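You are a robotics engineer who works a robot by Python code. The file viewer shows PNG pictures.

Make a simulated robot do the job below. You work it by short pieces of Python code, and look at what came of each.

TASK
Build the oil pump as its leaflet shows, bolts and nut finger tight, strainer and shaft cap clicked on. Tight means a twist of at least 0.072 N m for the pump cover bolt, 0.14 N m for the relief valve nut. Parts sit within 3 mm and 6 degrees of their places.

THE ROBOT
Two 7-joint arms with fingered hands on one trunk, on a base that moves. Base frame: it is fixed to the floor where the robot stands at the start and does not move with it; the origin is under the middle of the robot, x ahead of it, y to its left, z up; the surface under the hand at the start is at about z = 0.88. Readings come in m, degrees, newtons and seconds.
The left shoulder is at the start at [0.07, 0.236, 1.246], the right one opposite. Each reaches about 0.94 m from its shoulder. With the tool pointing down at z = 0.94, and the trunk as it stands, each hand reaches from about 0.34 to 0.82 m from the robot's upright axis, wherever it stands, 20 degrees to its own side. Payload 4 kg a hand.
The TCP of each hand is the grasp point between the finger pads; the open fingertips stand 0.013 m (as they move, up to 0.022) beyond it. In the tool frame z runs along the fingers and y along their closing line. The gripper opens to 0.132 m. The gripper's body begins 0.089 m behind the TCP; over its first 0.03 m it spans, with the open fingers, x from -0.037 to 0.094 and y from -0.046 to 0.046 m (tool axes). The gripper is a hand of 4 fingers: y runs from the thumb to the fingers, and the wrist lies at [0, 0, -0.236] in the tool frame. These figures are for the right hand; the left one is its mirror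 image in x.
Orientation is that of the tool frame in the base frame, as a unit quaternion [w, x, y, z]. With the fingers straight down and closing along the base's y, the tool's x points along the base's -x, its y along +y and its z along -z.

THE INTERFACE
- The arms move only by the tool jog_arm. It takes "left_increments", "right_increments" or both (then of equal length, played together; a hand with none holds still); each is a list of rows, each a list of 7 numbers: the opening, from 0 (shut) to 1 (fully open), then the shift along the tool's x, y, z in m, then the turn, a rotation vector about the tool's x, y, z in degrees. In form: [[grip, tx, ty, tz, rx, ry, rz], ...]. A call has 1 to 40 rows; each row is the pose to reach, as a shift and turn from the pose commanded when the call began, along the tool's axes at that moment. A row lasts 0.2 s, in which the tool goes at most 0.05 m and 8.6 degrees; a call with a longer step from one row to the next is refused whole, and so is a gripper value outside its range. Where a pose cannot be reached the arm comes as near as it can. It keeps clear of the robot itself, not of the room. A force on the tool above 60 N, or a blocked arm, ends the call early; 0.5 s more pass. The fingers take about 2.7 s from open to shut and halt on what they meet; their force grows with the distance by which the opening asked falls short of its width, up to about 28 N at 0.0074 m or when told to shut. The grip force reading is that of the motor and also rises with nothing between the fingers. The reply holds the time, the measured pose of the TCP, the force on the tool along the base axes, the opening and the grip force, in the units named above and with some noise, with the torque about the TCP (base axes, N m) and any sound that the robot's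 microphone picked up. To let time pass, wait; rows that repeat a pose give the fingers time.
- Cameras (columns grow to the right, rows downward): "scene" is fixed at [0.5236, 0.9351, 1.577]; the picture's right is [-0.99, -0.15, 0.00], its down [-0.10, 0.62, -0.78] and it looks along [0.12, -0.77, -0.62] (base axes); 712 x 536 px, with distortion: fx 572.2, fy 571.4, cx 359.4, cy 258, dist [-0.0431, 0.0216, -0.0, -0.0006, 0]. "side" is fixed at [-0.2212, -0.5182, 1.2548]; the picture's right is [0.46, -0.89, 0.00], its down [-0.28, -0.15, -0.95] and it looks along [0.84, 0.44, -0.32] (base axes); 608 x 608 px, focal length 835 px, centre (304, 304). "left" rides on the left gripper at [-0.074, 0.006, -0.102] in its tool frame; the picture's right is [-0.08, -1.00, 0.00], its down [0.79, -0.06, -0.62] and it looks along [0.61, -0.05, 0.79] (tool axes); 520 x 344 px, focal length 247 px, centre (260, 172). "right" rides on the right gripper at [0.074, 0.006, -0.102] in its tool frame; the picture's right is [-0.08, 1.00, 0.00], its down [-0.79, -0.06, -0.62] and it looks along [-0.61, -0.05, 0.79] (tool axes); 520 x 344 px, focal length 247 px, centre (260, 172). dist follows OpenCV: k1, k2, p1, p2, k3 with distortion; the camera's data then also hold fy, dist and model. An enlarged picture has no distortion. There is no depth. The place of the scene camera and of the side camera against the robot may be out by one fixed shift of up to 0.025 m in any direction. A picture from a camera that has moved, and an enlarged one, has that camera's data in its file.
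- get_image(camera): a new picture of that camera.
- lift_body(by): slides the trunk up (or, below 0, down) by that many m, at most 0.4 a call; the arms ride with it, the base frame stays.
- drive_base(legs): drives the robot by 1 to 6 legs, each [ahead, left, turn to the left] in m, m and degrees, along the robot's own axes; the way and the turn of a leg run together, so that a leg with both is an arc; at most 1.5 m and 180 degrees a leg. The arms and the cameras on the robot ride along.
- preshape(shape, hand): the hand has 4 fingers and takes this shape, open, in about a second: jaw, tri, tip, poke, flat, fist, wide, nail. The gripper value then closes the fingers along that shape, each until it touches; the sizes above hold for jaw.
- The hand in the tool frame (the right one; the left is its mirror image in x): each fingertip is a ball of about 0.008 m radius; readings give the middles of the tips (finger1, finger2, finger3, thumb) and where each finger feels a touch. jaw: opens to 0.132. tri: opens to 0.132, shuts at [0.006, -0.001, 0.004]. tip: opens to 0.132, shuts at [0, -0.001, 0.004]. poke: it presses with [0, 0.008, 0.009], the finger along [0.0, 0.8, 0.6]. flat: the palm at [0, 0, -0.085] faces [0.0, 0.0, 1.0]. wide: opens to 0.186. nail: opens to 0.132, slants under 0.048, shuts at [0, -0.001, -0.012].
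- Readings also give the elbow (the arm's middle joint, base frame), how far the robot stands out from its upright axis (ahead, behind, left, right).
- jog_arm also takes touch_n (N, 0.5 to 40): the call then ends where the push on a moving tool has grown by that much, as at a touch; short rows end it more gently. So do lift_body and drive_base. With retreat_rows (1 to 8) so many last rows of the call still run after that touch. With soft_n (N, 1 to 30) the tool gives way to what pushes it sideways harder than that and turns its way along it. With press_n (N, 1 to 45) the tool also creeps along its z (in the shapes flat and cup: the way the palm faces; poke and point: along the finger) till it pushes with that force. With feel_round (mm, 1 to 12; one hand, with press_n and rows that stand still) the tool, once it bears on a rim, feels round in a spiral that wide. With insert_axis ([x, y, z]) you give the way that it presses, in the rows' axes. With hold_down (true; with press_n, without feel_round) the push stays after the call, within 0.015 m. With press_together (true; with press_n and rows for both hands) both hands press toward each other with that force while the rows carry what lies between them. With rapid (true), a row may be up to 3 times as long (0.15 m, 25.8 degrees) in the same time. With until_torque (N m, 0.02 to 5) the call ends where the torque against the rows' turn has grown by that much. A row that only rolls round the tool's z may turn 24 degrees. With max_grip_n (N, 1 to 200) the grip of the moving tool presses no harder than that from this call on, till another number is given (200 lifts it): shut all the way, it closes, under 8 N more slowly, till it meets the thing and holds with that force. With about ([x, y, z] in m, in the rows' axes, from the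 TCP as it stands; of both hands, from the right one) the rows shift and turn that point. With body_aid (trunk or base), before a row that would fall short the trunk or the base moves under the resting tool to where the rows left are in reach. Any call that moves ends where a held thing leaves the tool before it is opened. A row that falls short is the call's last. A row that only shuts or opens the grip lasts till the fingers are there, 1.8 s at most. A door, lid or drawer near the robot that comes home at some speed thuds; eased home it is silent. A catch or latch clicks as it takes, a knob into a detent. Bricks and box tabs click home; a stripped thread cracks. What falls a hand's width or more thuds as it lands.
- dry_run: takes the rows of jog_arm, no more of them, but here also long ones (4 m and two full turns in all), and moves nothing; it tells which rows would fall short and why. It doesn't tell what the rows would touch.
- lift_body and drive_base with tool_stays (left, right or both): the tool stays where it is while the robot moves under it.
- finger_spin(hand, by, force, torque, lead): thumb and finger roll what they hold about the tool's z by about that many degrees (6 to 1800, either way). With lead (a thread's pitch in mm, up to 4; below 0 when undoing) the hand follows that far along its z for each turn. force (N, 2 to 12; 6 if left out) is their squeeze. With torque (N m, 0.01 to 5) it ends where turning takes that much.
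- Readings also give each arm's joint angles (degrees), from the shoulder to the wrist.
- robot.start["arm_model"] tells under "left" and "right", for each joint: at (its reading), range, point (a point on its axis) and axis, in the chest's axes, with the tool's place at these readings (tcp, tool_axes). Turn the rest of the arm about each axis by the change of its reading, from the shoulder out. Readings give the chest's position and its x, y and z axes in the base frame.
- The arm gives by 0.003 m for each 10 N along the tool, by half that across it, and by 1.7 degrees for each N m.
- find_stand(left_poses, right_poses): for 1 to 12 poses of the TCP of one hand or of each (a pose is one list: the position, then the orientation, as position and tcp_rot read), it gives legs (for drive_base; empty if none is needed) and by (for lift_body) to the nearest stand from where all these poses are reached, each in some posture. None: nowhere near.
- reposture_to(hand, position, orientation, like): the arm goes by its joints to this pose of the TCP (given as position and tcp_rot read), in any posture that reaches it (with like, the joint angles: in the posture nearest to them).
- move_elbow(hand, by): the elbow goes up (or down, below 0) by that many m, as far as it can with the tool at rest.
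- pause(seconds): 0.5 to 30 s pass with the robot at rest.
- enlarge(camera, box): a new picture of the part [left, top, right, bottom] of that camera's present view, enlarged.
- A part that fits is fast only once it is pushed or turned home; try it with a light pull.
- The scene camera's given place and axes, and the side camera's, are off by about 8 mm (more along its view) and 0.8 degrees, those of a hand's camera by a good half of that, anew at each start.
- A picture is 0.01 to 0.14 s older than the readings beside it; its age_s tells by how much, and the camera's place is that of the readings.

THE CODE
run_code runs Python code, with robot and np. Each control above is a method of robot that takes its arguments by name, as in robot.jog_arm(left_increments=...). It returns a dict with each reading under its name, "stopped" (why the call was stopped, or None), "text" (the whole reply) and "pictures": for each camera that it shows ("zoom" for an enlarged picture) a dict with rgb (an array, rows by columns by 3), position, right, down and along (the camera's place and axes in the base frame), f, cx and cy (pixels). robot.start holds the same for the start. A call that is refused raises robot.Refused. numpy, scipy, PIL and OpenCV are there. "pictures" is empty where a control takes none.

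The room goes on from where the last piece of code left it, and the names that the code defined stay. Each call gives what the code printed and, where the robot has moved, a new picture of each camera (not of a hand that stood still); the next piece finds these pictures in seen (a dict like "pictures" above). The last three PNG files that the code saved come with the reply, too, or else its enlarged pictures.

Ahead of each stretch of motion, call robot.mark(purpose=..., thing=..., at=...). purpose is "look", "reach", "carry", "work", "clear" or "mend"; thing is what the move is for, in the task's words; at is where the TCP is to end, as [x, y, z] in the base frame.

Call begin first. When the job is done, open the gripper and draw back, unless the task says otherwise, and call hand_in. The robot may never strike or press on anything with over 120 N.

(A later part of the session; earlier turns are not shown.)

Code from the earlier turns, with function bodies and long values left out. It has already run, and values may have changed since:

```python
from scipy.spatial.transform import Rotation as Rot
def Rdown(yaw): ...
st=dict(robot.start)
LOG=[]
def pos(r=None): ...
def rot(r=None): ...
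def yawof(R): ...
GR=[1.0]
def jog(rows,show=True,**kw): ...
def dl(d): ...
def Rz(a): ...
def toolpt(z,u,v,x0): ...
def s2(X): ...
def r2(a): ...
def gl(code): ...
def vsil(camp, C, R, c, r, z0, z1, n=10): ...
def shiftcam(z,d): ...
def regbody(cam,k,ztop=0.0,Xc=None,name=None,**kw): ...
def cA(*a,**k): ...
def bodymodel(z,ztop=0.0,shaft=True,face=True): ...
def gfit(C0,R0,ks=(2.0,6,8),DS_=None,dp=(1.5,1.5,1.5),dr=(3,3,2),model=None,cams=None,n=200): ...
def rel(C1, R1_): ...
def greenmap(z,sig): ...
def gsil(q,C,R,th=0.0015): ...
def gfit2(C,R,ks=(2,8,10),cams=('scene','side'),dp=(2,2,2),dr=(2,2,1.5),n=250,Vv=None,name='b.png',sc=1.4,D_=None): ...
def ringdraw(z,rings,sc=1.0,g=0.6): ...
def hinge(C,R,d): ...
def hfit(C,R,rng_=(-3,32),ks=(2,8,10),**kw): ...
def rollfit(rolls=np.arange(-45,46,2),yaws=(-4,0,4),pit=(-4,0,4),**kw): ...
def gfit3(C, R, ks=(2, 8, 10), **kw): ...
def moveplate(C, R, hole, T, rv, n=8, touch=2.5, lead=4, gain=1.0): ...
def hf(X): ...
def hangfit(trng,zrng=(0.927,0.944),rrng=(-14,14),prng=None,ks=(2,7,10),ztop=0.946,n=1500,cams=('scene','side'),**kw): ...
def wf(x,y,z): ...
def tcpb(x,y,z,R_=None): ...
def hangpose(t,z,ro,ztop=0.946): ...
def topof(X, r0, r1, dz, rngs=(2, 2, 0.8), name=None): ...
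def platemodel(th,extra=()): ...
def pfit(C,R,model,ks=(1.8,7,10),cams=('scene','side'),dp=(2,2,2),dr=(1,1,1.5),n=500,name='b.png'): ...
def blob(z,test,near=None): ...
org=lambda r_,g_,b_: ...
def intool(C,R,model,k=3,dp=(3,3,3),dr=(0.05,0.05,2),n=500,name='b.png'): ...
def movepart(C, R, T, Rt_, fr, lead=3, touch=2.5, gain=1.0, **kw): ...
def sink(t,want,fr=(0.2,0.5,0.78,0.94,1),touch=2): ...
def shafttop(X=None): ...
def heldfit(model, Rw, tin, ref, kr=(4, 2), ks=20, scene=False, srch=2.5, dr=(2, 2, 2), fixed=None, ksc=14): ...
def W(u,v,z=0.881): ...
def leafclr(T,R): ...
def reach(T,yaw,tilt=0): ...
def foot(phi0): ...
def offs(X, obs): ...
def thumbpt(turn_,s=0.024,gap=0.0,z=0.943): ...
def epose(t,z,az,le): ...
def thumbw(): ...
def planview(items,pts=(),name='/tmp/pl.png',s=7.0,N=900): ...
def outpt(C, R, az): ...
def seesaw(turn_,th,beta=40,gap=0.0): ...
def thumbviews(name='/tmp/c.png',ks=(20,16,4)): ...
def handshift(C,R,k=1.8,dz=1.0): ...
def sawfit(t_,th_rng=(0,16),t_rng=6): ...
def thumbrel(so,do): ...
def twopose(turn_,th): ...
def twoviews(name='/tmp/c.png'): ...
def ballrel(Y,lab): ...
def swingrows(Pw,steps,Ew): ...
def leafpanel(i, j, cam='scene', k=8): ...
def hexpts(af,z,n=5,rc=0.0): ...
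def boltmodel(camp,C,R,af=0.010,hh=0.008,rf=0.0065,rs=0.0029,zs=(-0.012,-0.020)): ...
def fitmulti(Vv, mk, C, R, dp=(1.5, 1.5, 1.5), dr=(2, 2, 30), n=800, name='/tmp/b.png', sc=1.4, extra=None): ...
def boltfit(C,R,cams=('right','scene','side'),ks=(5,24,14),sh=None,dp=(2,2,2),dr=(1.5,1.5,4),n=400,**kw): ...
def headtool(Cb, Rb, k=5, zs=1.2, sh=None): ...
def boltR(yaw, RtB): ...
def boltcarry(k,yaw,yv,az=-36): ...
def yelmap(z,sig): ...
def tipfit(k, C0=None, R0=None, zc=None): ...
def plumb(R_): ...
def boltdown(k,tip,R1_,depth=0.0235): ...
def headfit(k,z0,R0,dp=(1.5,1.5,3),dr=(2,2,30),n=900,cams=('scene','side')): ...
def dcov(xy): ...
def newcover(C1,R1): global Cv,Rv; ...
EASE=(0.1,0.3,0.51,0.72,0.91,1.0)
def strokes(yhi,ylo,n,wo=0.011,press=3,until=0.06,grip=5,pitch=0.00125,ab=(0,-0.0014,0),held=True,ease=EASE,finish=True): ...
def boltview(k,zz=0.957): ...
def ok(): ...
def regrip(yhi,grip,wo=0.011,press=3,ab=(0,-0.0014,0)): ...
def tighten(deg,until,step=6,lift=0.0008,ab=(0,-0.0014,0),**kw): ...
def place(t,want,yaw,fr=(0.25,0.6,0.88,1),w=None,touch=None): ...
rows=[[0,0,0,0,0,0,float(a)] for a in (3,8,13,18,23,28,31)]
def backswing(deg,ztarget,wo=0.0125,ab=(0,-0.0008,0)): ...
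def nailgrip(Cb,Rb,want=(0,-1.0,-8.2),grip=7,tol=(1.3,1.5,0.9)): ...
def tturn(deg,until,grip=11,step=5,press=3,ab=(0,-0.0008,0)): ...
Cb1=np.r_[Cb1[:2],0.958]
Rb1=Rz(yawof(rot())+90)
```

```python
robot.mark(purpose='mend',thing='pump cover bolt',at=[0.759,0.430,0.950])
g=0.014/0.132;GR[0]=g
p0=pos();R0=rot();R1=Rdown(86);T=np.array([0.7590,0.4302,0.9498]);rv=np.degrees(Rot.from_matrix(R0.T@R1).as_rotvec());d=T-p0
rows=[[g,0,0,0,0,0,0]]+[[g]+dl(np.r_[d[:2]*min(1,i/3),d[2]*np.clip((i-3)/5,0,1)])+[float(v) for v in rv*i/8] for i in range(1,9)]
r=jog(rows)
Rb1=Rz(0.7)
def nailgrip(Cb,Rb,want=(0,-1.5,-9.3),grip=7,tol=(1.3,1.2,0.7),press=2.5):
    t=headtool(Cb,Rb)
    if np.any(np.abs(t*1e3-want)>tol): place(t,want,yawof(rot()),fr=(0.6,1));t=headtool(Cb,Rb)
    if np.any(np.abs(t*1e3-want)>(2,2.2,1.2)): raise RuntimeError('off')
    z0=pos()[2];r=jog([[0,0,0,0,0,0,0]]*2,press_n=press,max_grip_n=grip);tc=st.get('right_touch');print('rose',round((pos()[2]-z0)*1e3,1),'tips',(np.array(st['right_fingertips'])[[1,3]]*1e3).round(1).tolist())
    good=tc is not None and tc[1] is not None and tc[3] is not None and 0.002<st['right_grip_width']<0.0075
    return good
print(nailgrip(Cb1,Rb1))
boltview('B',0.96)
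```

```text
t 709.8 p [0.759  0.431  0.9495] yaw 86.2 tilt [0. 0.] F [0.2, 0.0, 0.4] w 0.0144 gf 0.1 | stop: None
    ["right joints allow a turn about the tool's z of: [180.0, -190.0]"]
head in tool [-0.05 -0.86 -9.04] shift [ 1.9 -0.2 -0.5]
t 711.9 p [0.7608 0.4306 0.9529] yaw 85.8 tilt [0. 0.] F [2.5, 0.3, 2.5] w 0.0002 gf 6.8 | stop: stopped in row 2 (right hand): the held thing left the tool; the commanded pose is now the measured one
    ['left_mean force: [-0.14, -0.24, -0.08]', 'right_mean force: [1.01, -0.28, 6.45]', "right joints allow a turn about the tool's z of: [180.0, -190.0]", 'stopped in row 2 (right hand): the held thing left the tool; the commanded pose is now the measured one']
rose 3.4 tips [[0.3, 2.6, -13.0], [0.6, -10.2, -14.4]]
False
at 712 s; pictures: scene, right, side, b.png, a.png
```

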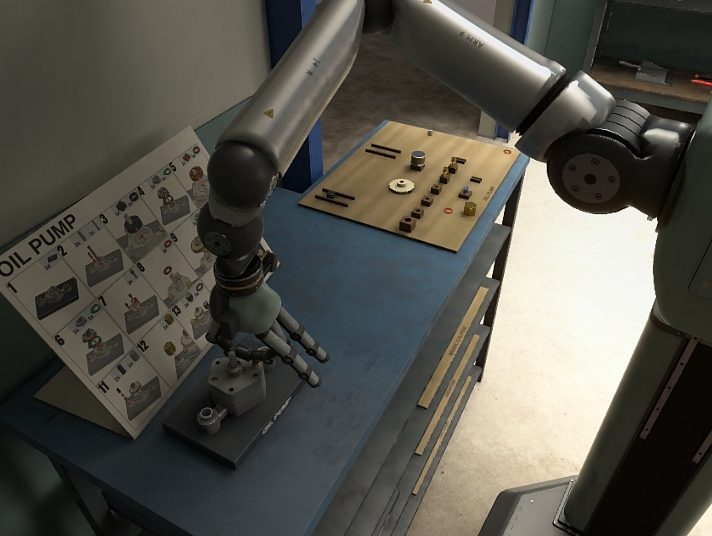

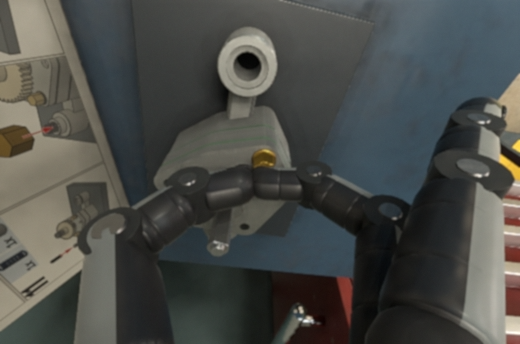

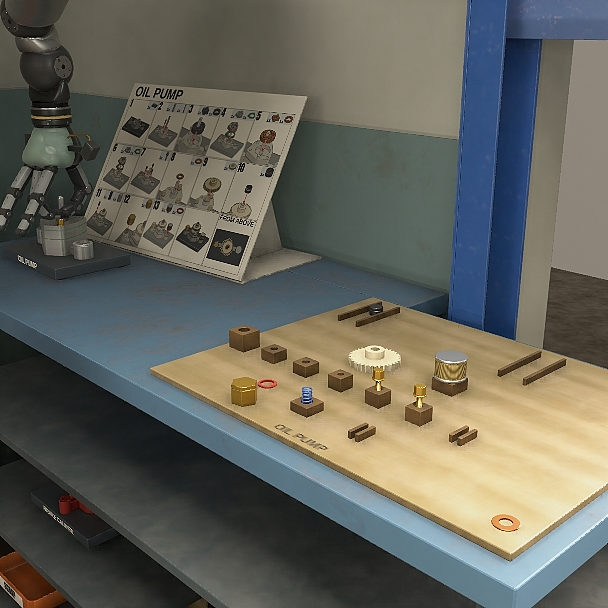

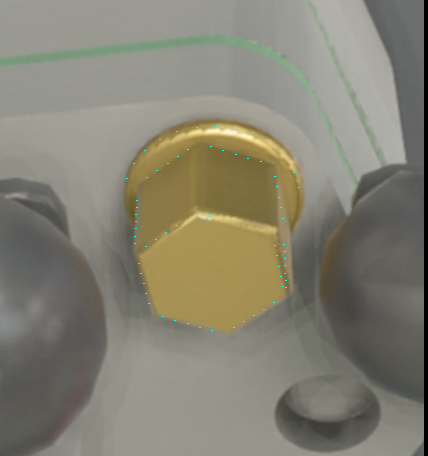

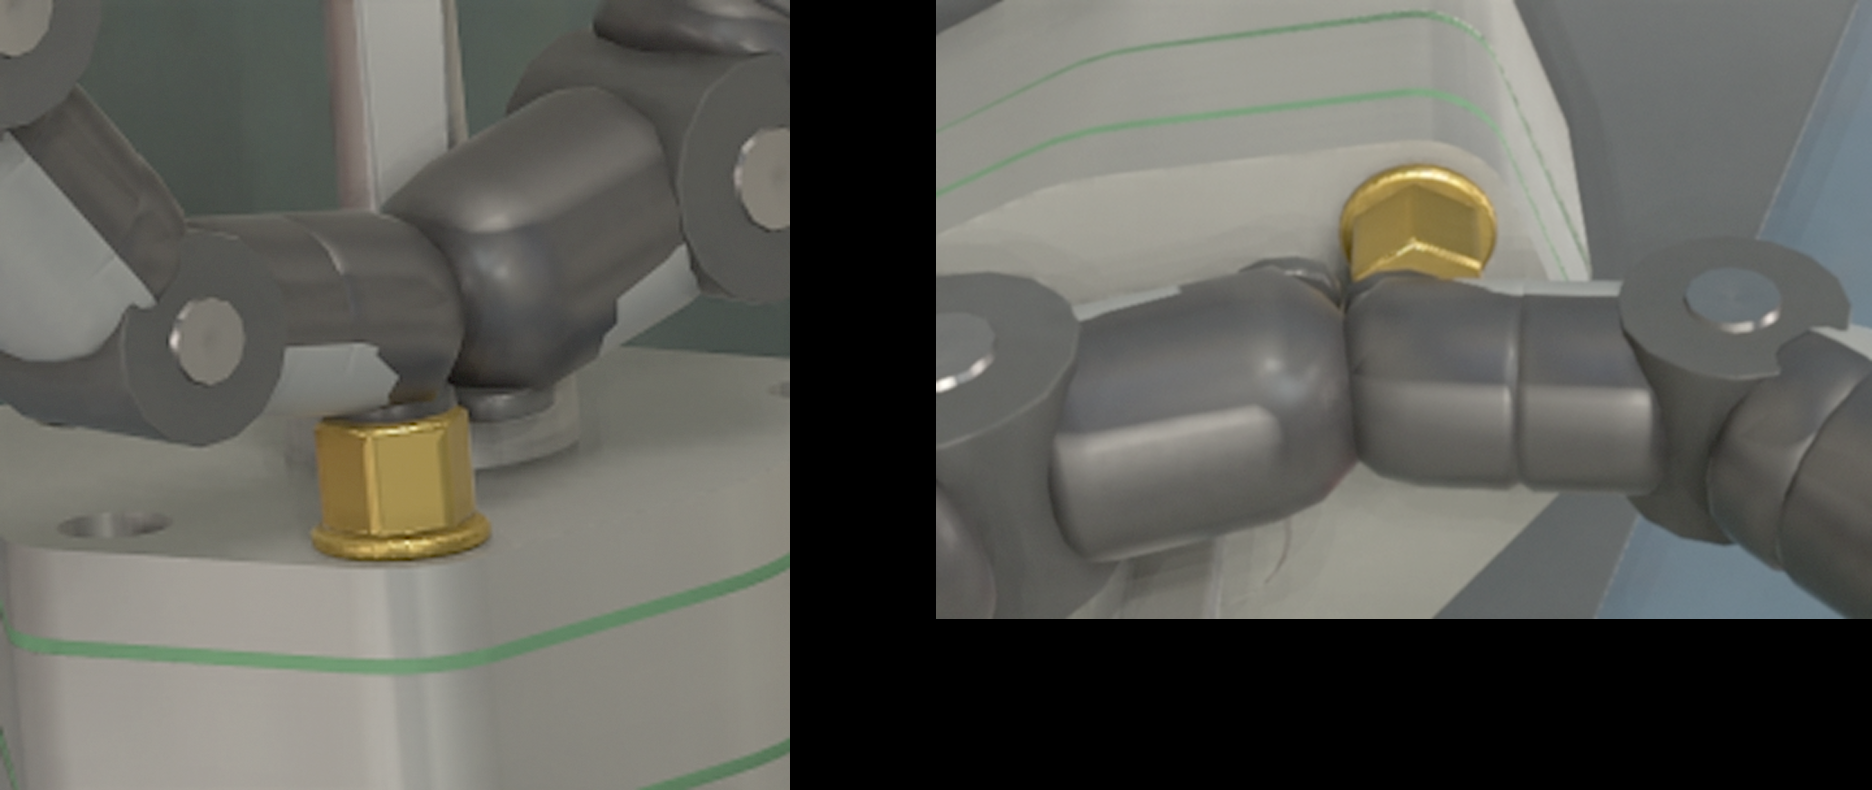

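```python
g=0.013/0.132;GR[0]=g
r=jog([[g,0,0,0,0,0,0],[g,0,0.001,0.0005,0,0,0],[g,0,0.002,0.0015,0,0,0]])
Rb1=Rz(57)
print(nailgrip(Cb1,Rb1,want=(0,-1.5,-7.6),grip=5,press=3))
boltview('B',0.96)
```

```text
t 714.0 p [0.759  0.4313 0.9517] yaw 85.8 tilt [0. 0.] F [0.3, 0.4, -0.3] w 0.013 gf 0.1 | stop: None
    ["right joints allow a turn about the tool's z of: [180.0, -190.0]"]
head in tool [-0.46 -1.16 -7.04] shift [ 1.6 -0.9 -0.7]
t 715.5 p [0.7575 0.4307 0.9534] yaw 85.9 tilt [0.08 0.08] F [-1.1, -0.6, 9.5] w 0.004 gf 5.4 | stop: None
    ['left_mean force: [0.23, -0.24, 0.03]', 'right_mean force: [-1.45, -0.19, 4.64]', 'right_touch: [-, [0.0008, 0.004, -0.0049], -, [0.0016, -0.006, -0.0032]]', "right joints allow a turn about the tool's z of: [180.0, -190.0]"]
rose 1.7 tips [[-0.2, 9.0, -11.7], [0.4, -12.4, -13.0]]
True
at 716 s; pictures: scene, right, side, b.png, a.png
```

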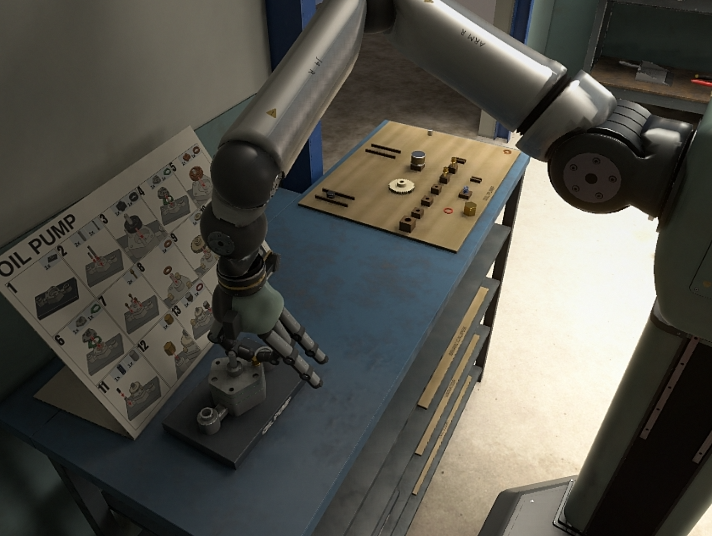

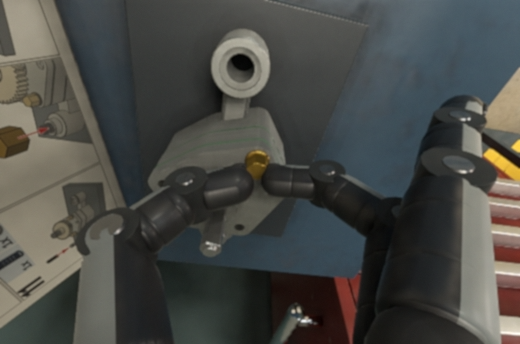

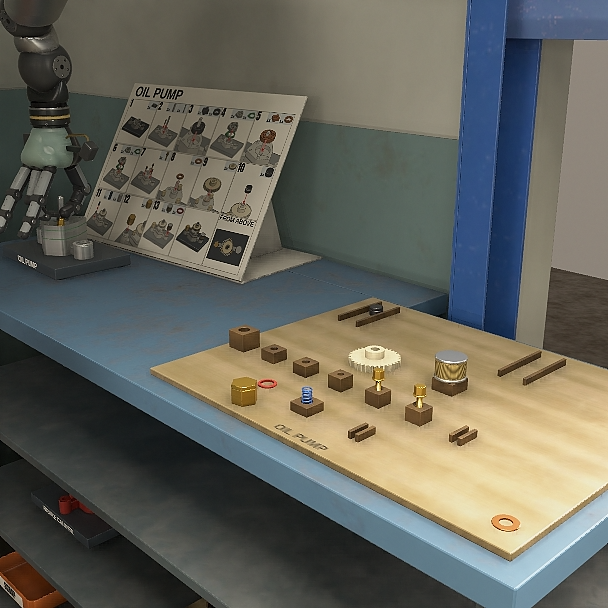

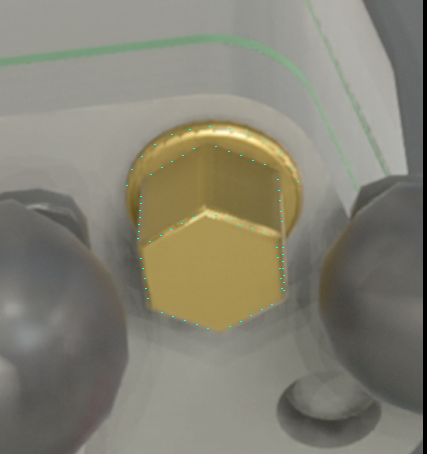

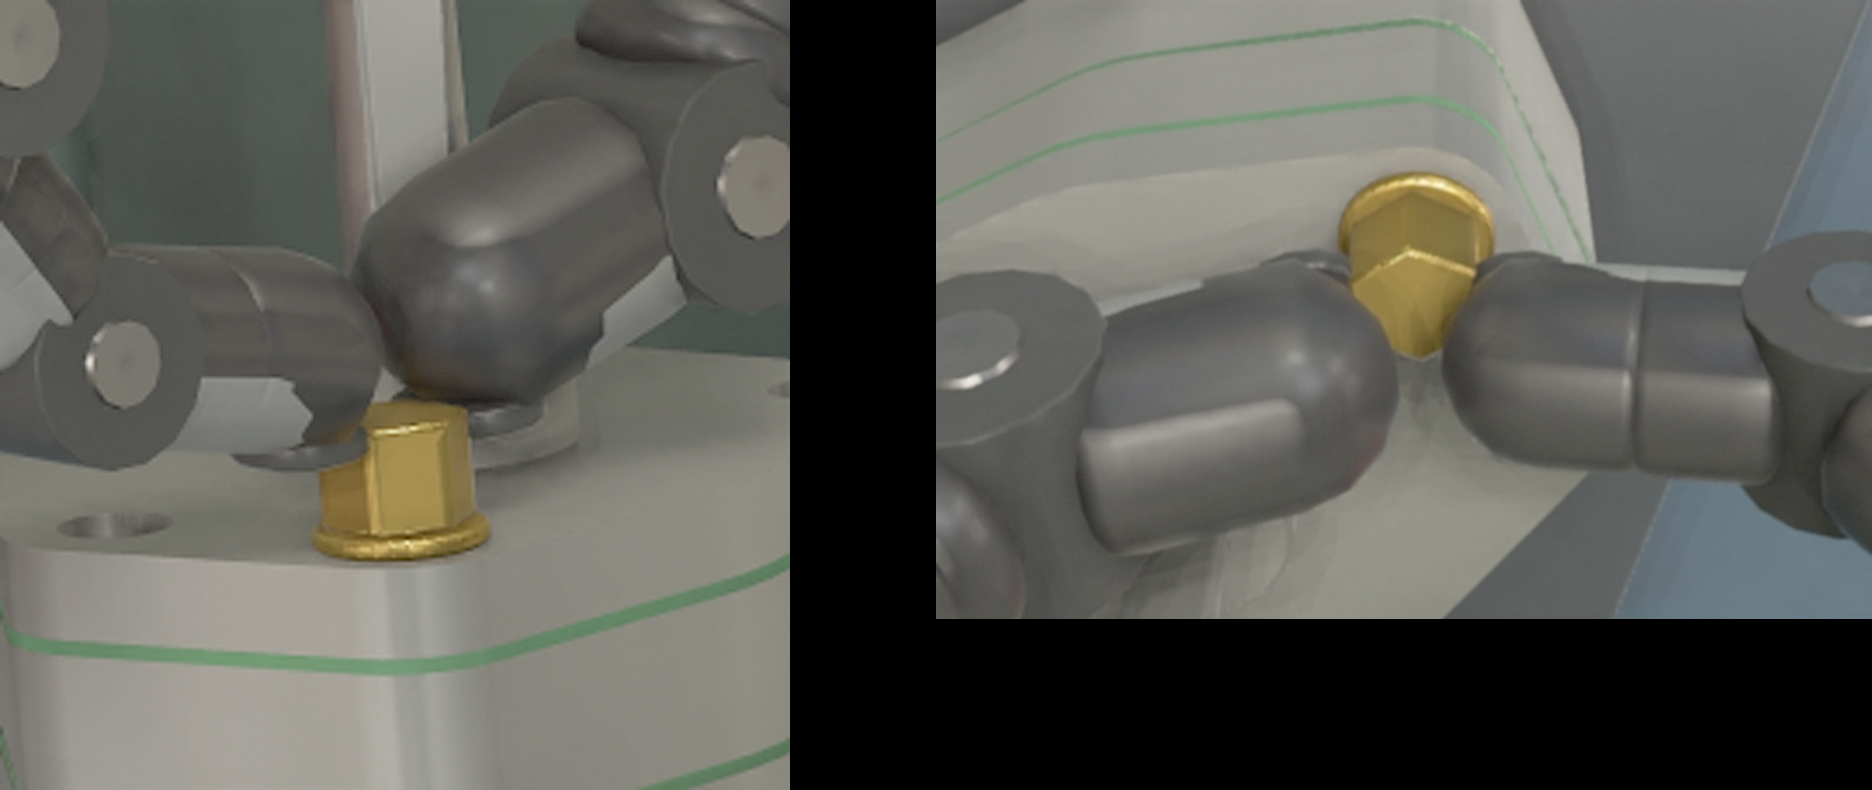

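```python
robot.mark(purpose='work',thing='pump cover bolt',at=[0.758,0.430,0.952])
r=jog([[0,0,0,0,0,0,float(v)] for v in (0,2,5,8,11,14,15)],press_n=7,until_torque=0.10,max_grip_n=7,about=[0,-0.0012,0]);print('torque',st['right_ft_torque'],'tips',(np.array(st['right_fingertips'])*1e3).round(1).tolist())
boltview('B',0.96)
```

```text
t 717.3 p [0.7612 0.4315 0.9517] yaw 70.9 tilt [ 0.32 -0.05] F [4.0, -1.9, 6.0] w 0.001 gf 7.3 | stop: None
    ["right joints allow a turn about the tool's z of: [160.0, -200.0]"]
torque [0.02, 0.03, 0.0] tips [[22.5, 89.3, -0.9], [0.0, 3.3, -14.5], [-23.2, 78.2, 4.4], [0.1, -11.5, -12.1]]
at 717 s; pictures: scene, right, side, a.png
```

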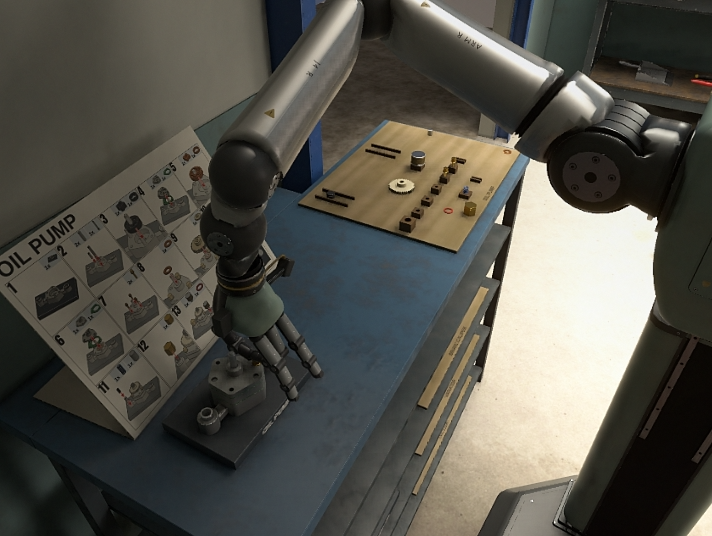

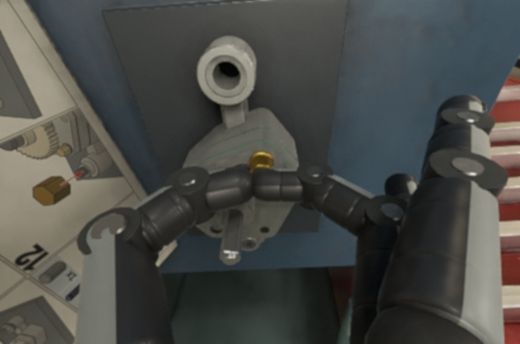

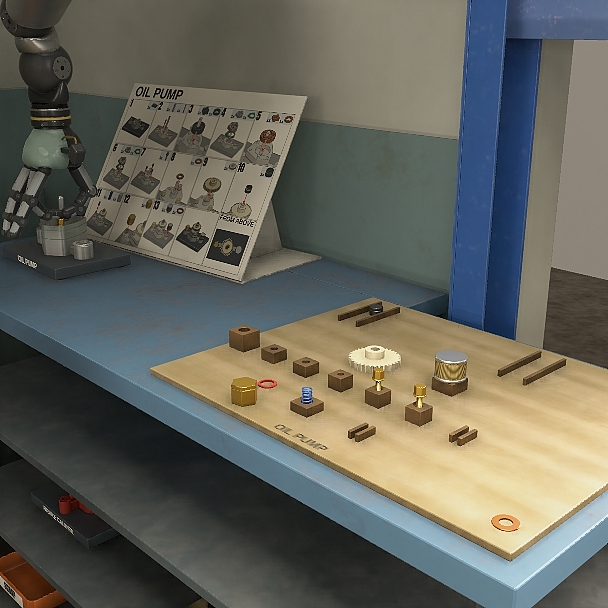

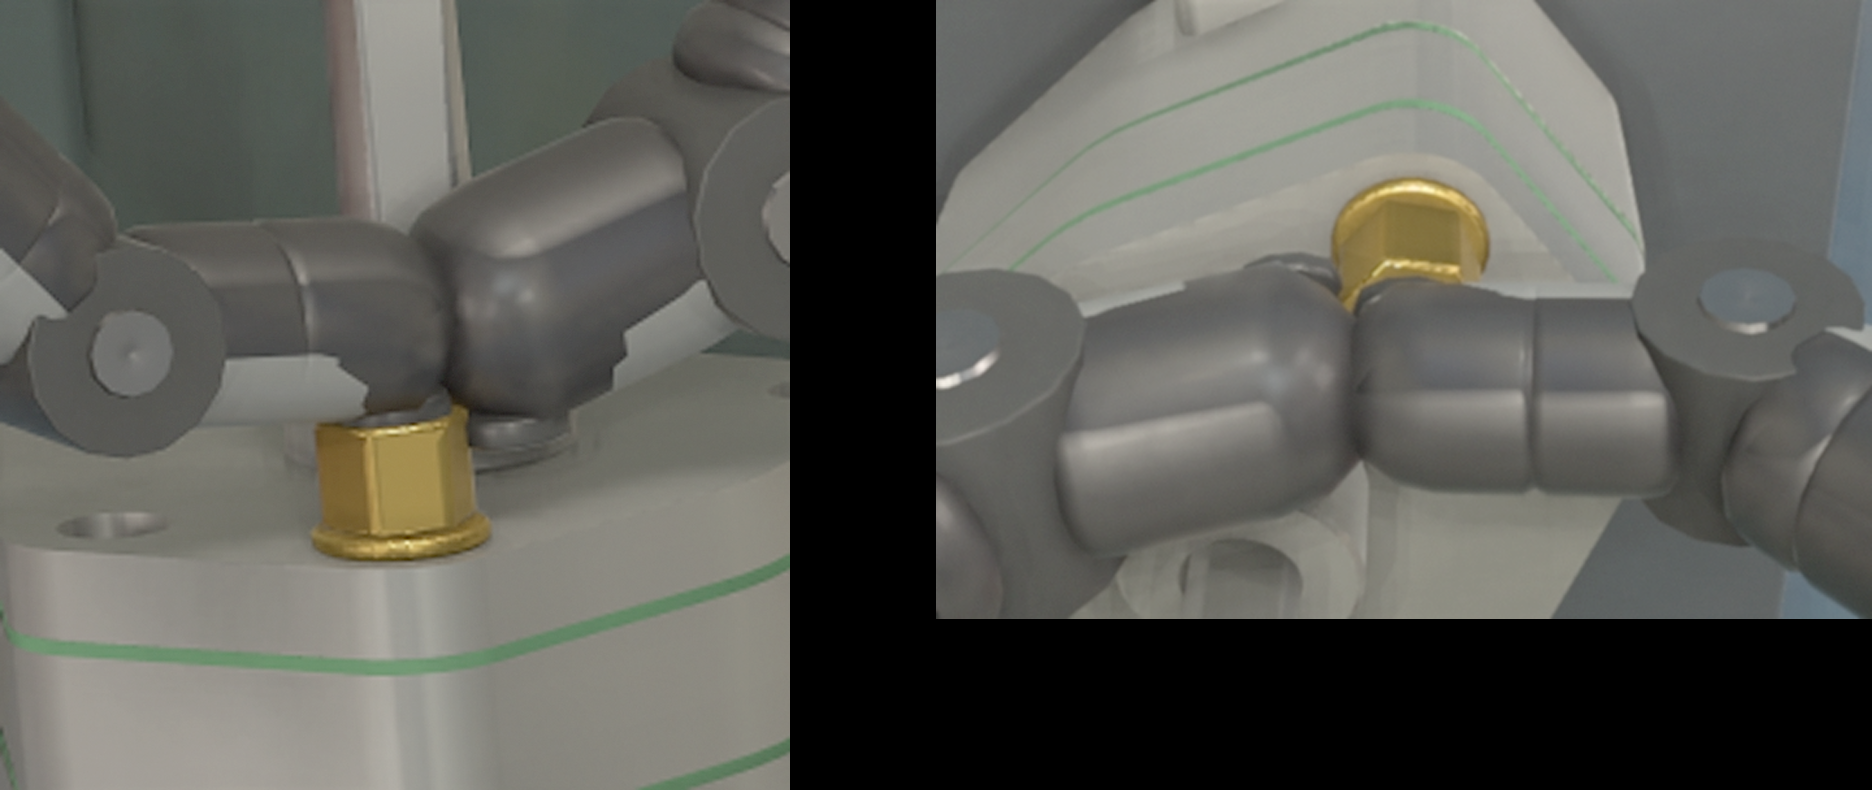

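```python
for e in LOG:
    if e['time_s']>579:
        F=np.array(e['right_ft_force'])
        if np.linalg.norm(F)>2:
            R_=Rot.from_quat(np.r_[e['right_tcp_rot'][1:],e['right_tcp_rot'][0]]).as_matrix()
            print(e['time_s'],'z',e['right_position'][2],'yaw',round(yawof(R_)),'Ft',(R_.T@F).round(1),'Tt',(R_.T@np.array(e['right_ft_torque'])).round(2),'w',e['right_grip_width'],e['right_grip_force'],(np.array(e['right_fingertips'])[[1,3],1:]*1e3).round(1).tolist(),'S' if e.get('right_touch') else '-', e.get('sound',''))
print([ (e['time_s'],k,e[k]) for e in LOG for k in e if 'sound' in k or 'hear' in k])
```

```text
583.0 z 0.9767 yaw 61 Ft [-0.9  2.8 -0.1] Tt [-0.    0.01  0.02] w 0.0004 6.4 [[6.1, 6.2], [-5.4, 1.2]] - 
586.7 z 0.972 yaw 61 Ft [ -0.1  -1.2 -13.9] Tt [-0.05  0.04 -0.01] w 0.0007 6.1 [[6.2, 3.8], [-6.7, 0.6]] - 
590.8 z 0.9576 yaw 61 Ft [ 2.2 -1.4 -3.5] Tt [0.05 0.02 0.  ] w 0.0188 0.0 [[17.0, 4.7], [-18.9, 2.7]] - 
595.4 z 0.9629 yaw 43 Ft [ 1.5  2.5 -6.8] Tt [-0.06  0.05 -0.03] w 0.0075 6.0 [[8.4, 5.2], [-16.2, 3.1]] - 
624.1 z 0.956 yaw 85 Ft [ 1.4  1.5 -4. ] Tt [ 0.02 -0.    0.01] w 0.0028 4.8 [[8.1, -10.8], [-12.0, -13.0]] S 
625.9 z 0.9556 yaw -11 Ft [ 0.1 -1.7 -3.1] Tt [0.01 0.01 0.01] w 0.0022 5.2 [[8.1, -10.8], [-12.0, -13.0]] S 
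631.4 z 0.9551 yaw -17 Ft [ 1.3 -1.  -2.5] Tt [ 0.01 -0.01 -0.02] w 0.006 5.2 [[8.8, -11.4], [-12.7, -13.1]] S 
641.0 z 0.954 yaw -17 Ft [-1.5 -1.2 -3.7] Tt [-0.01  0.01 -0.01] w 0.006 4.3 [[8.3, -12.3], [-12.7, -13.1]] S 
650.0 z 0.9531 yaw -17 Ft [ 0.6 -3.1 -1.9] Tt [-0.02 -0.   -0.01] w 0.0062 5.6 [[9.7, -11.7], [-14.3, -12.9]] S 
658.6 z 0.9504 yaw -17 Ft [ 0.1 -3.2 -3.9] Tt [ 0.   -0.02 -0.01] w 0.0074 5.0 [[9.9, -11.8], [-12.6, -13.4]] S 
667.1 z 0.9521 yaw -17 Ft [-0.3 -0.6 -5.3] Tt [-0.01  0.03 -0.01] w 0.0044 5.1 [[8.1, -11.2], [-12.6, -13.4]] S 
671.9 z 0.9483 yaw -15 Ft [-0.7 -1.8 -3.7] Tt [-0.01 -0.01 -0.01] w 0.0058 5.7 [[8.5, -11.6], [-11.6, -13.2]] S 
675.3 z 0.9455 yaw 86 Ft [ 0.6  2.3 -3.2] Tt [ 0.03 -0.02  0.  ] w 0.0083 9.9 [[10.1, -11.9], [-14.1, -12.9]] S 
678.9 z 0.9451 yaw 0 Ft [-4.4 -7.   0.4] Tt [-0.48 -0.2  -0.46] w 0.0001 9.9 [[3.5, -13.2], [-8.8, -13.9]] - 
687.6 z 0.953 yaw 44 Ft [-1.3 -1.1 -4.2] Tt [-0.04  0.01  0.02] w 0.0 11.6 [[2.5, -12.9], [-5.9, -15.7]] - 
692.5 z 0.9455 yaw 44 Ft [1.1 2.5 0.2] Tt [-0.05  0.02  0.03] w 0.0025 7.0 [[6.3, -11.9], [-11.1, -13.4]] S 
697.0 z 0.9504 yaw 44 Ft [-0.1  2.7 -2. ] Tt [0.02 0.01 0.  ] w 0.0046 7.1 [[10.2, -10.3], [-11.7, -12.7]] S 
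699.0 z 0.9502 yaw 18 Ft [ 1.7  1.9 -1.4] Tt [-0.01 -0.01  0.  ] w 0.0038 11.0 [[10.2, -10.8], [-12.0, -13.4]] S 
700.8 z 0.9489 yaw -13 Ft [ 2.5  0.7 -3.4] Tt [ 0.   -0.04 -0.02] w 0.004 11.1 [[10.2, -10.8], [-12.0, -13.4]] S 
704.7 z 0.9522 yaw 47 Ft [ 0.1  3.1 -2.7] Tt [ 0.01 -0.01  0.  ] w 0.0057 4.8 [[11.4, -11.0], [-10.6, -12.7]] S 
706.8 z 0.9539 yaw 22 Ft [ 0.5 -3.7 -4.5] Tt [-0.08  0.   -0.03] w 0.0 11.6 [[3.8, -12.2], [-8.3, -14.0]] - 
711.9 z 0.9529 yaw 86 Ft [-0.5 -2.5 -2.5] Tt [-0.03 -0.02  0.  ] w 0.0002 6.8 [[2.6, -13.0], [-10.2, -14.4]] - 
715.5 z 0.9534 yaw 86 Ft [ 0.7  1.  -9.5] Tt [ 0.02 -0.    0.01] w 0.004 5.4 [[9.0, -11.7], [-12.4, -13.0]] S 
717.3 z 0.9517 yaw 71 Ft [ 0.5 -4.4 -6. ] Tt [-0.03 -0.01  0.  ] w 0.001 7.3 [[3.3, -14.5], [-11.5, -12.1]] - 
[]
at 717 s; pictures: none, as the robot has not moved
```

```python
robot.mark(purpose='mend',thing='pump cover bolt',at=[0.759,0.430,0.948])
g=0.013/0.132;GR[0]=g
p0=pos();R0=rot();R1=Rdown(87);T=np.array([0.7588,0.4308,0.9505]);rv=np.degrees(Rot.from_matrix(R0.T@R1).as_rotvec());d=T-p0
r=jog([[g,0,0,0,0,0,0]]+[[g]+dl(d*f)+[float(v) for v in rv*f] for f in (0.5,1)])
want=(0,-1.6,-10.3)
t=headtool(Cb1,Rb1)
if np.any(np.abs(t*1e3-want)>(0.8,1.0,0.6)): place(t,want,87,fr=(0.6,1));t=headtool(Cb1,Rb1)
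boltview('B',0.96)
```

```text
t 720.0 p [0.7553 0.4298 0.9471] yaw 86.9 tilt [-0.16  0.  ] F [0.0, -0.5, 0.4] w 0.0138 gf 0.0 | stop: None
    ["right joints allow a turn about the tool's z of: [180.0, -180.0]"]
head in tool [ -1.46  -3.87 -11.36] shift [ 2.5 -0.3 -0.4]
t 720.6 p [0.757  0.4323 0.9486] yaw 86.9 tilt [-0.16  0.  ] F [0.5, -0.6, 0.6] w 0.0138 gf 0.0 | stop: None
    ["right joints allow a turn about the tool's z of: [180.0, -180.0]"]
head in tool [ 1.7  -2.1  -9.98] shift [ 2.8  0.3 -0.6]
at 721 s; pictures: scene, right, side, b.png, a.png
```

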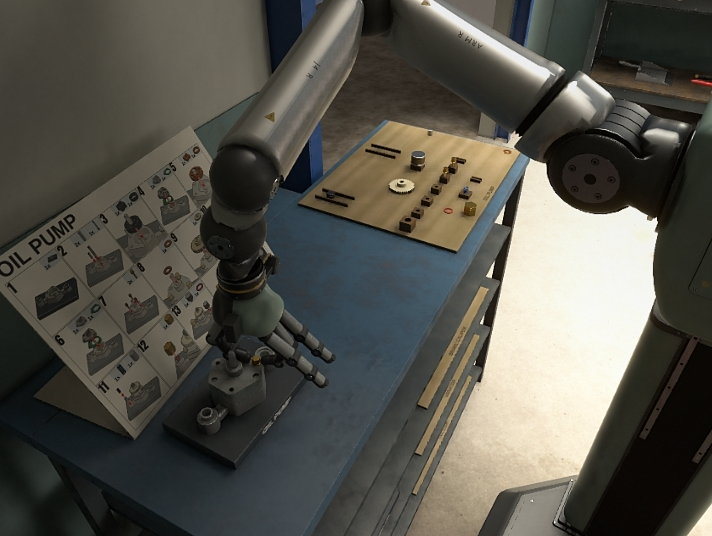

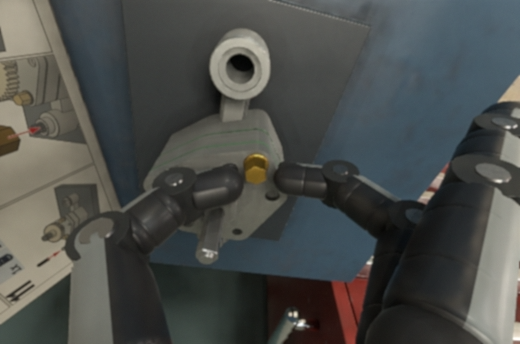

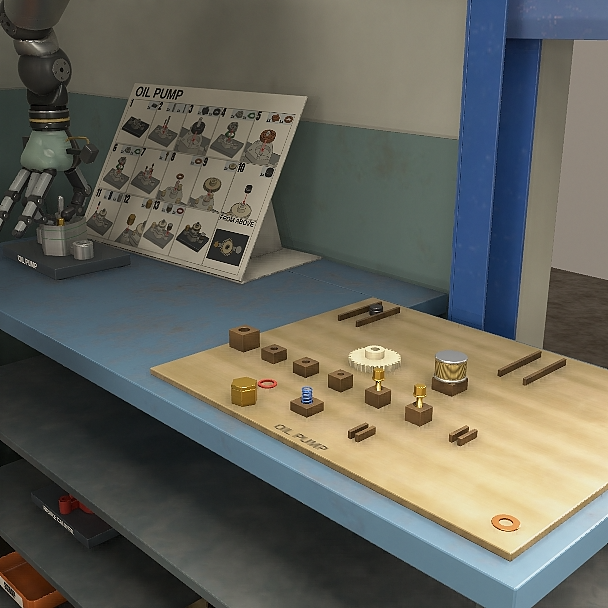

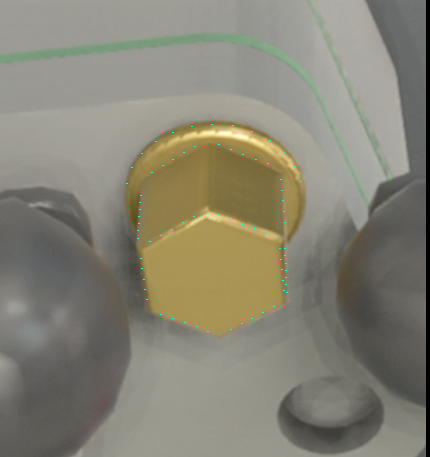

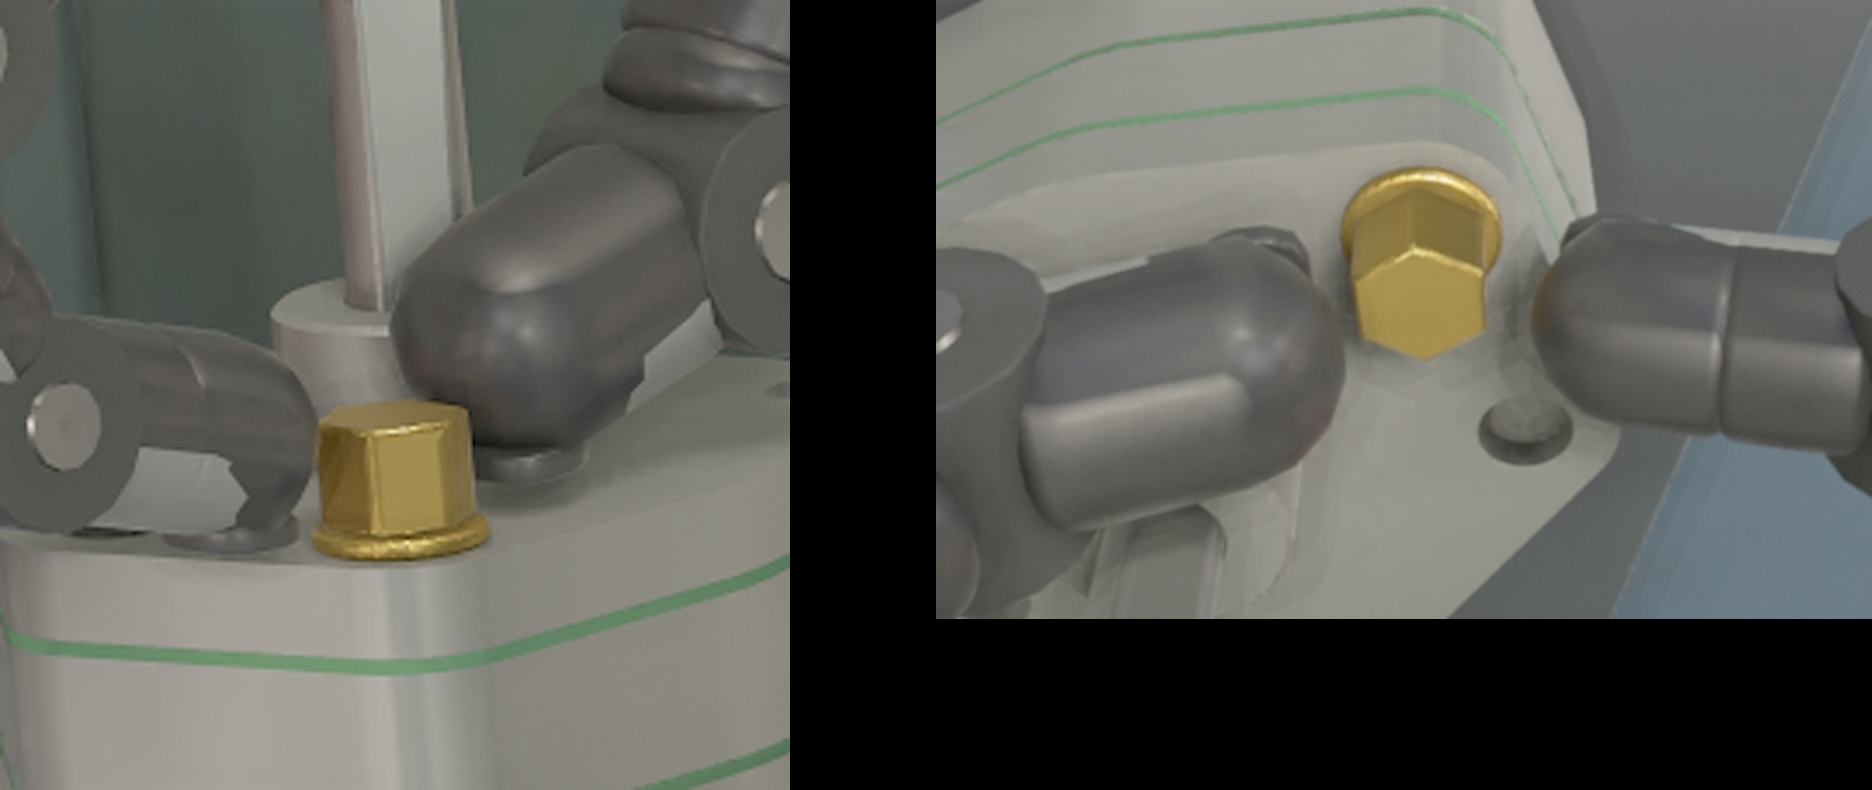

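```python
r=jog([[g,0.0009,-0.0003,0.0002,0,0,0]])
t=headtool(Cb1,Rb1)
if abs(t[0])<0.0013 and abs(t[2]+0.0103)<0.001:
    z0=pos()[2];r=jog([[0,0,0,0,0,0,0]],press_n=5,max_grip_n=16);print('rose',(pos()[2]-z0)*1e3,st['right_ft_torque'],(np.array(st['right_fingertips'])*1e3).round(1).tolist())
boltview('B',0.96)
```

```text
t 721.3 p [0.758  0.431  0.9498] yaw 86.9 tilt [-0.08  0.08] F [0.6, -0.4, -0.4] w 0.0138 gf 0.1 | stop: None
    ["right joints allow a turn about the tool's z of: [180.0, -180.0]"]
head in tool [-0.16 -1.29 -9.09] shift [ 2.5 -0.3 -0.9]
at 721 s; pictures: scene, side, b.png, a.png
```

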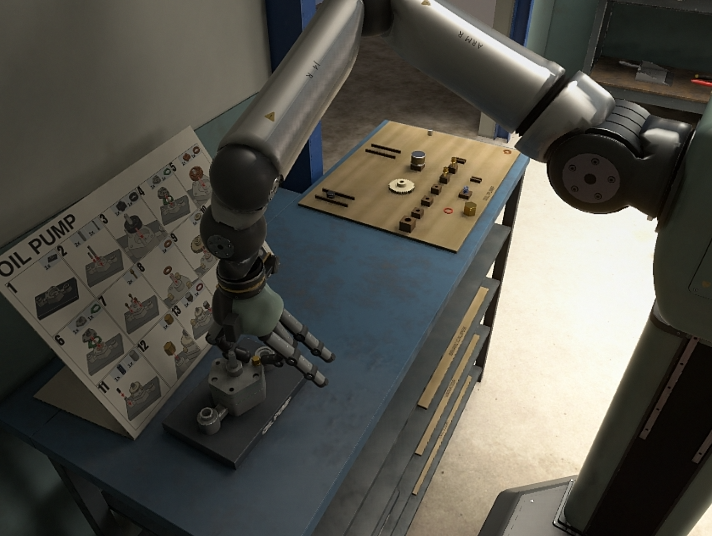

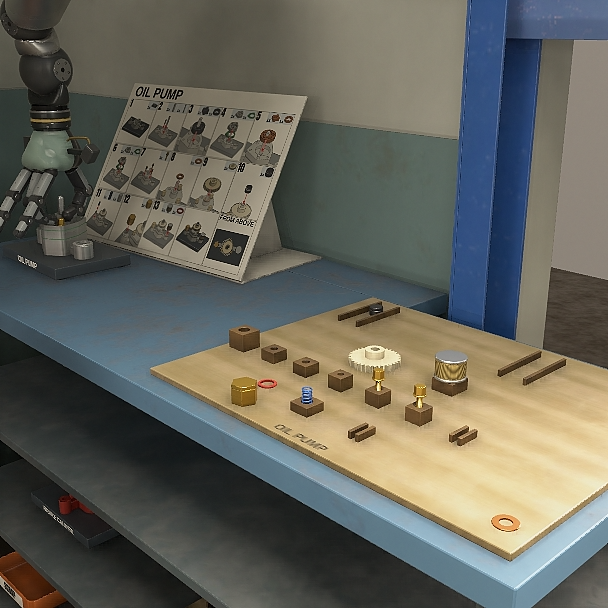

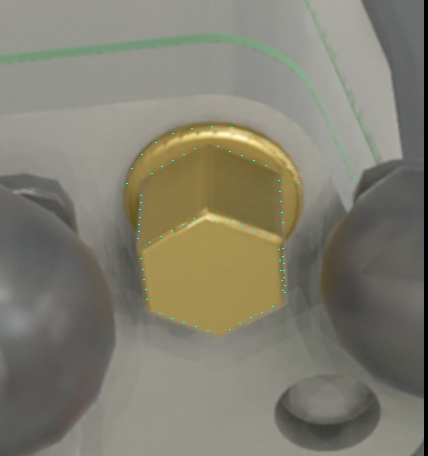

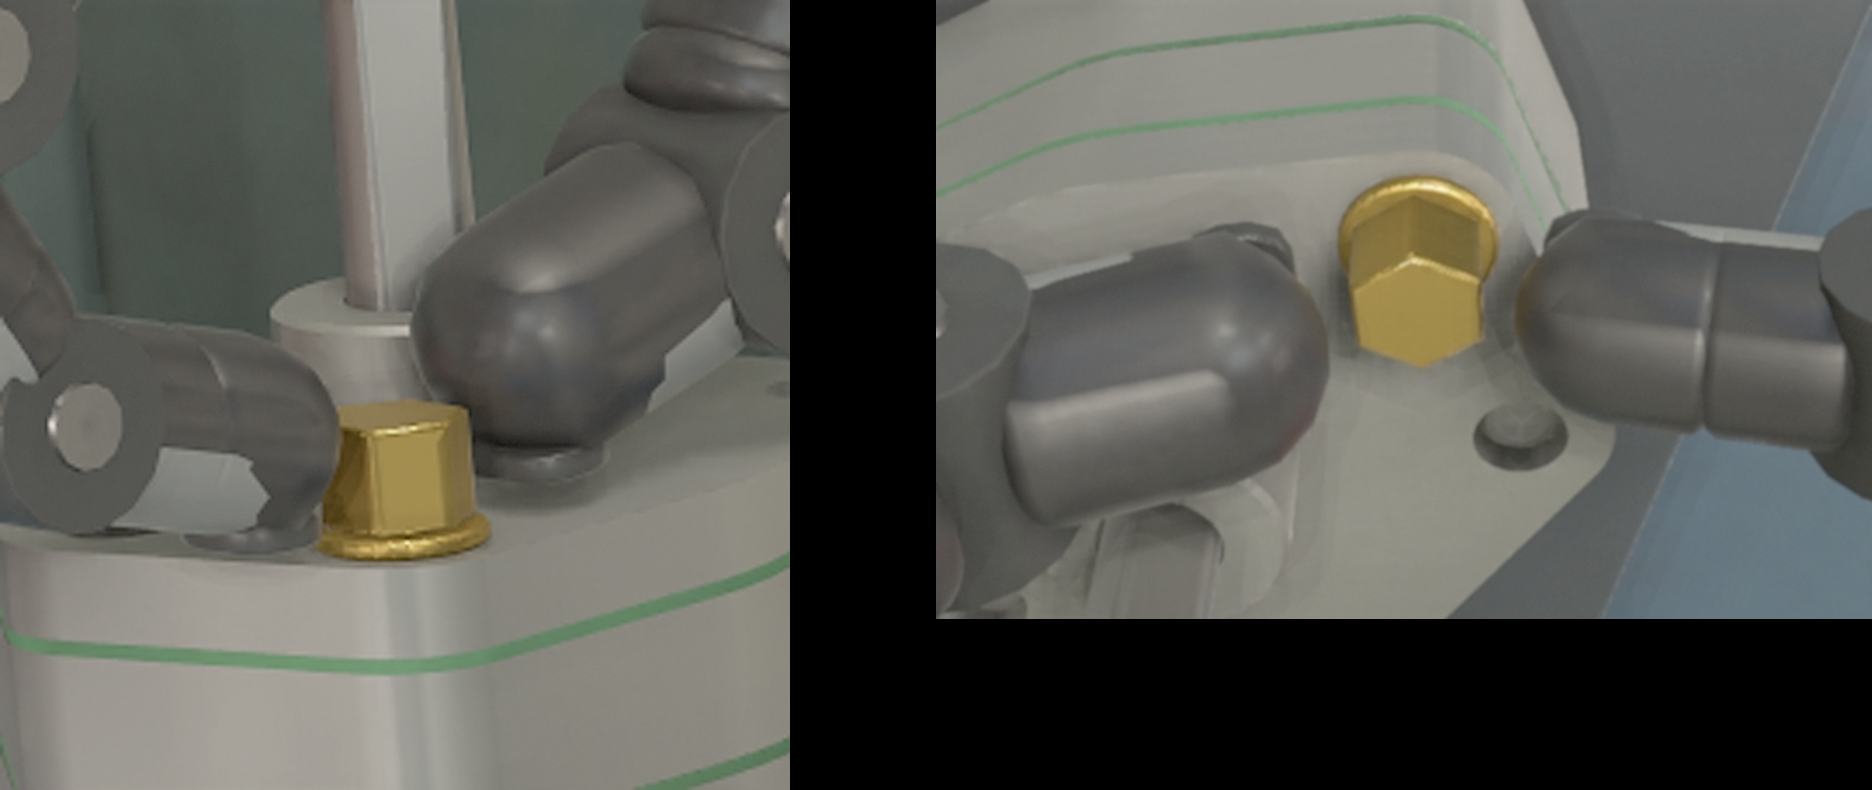

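```python
z0=pos()[2];r=jog([[0,0,0,0,0,0,0]],press_n=5,max_grip_n=16);print('rose',(pos()[2]-z0)*1e3,st['right_ft_torque'],(np.array(st['right_fingertips'])*1e3).round(1).tolist())
boltview('B',0.96)
```

```text
t 722.8 p [0.759  0.4299 0.9493] yaw 86.9 tilt [0. 0.] F [0.9, -0.3, 5.4] w 0.0017 gf 16.3 | stop: None
    ["right joints allow a turn about the tool's z of: [180.0, -180.0]"]
rose -0.49999999999994493 [0.01, 0.02, 0.02] [[22.7, 92.1, -2.3], [-0.7, 2.2, -15.6], [-23.2, 93.0, -5.4], [-0.2, -7.2, -16.9]]
at 723 s; pictures: scene, right, side, a.png
```

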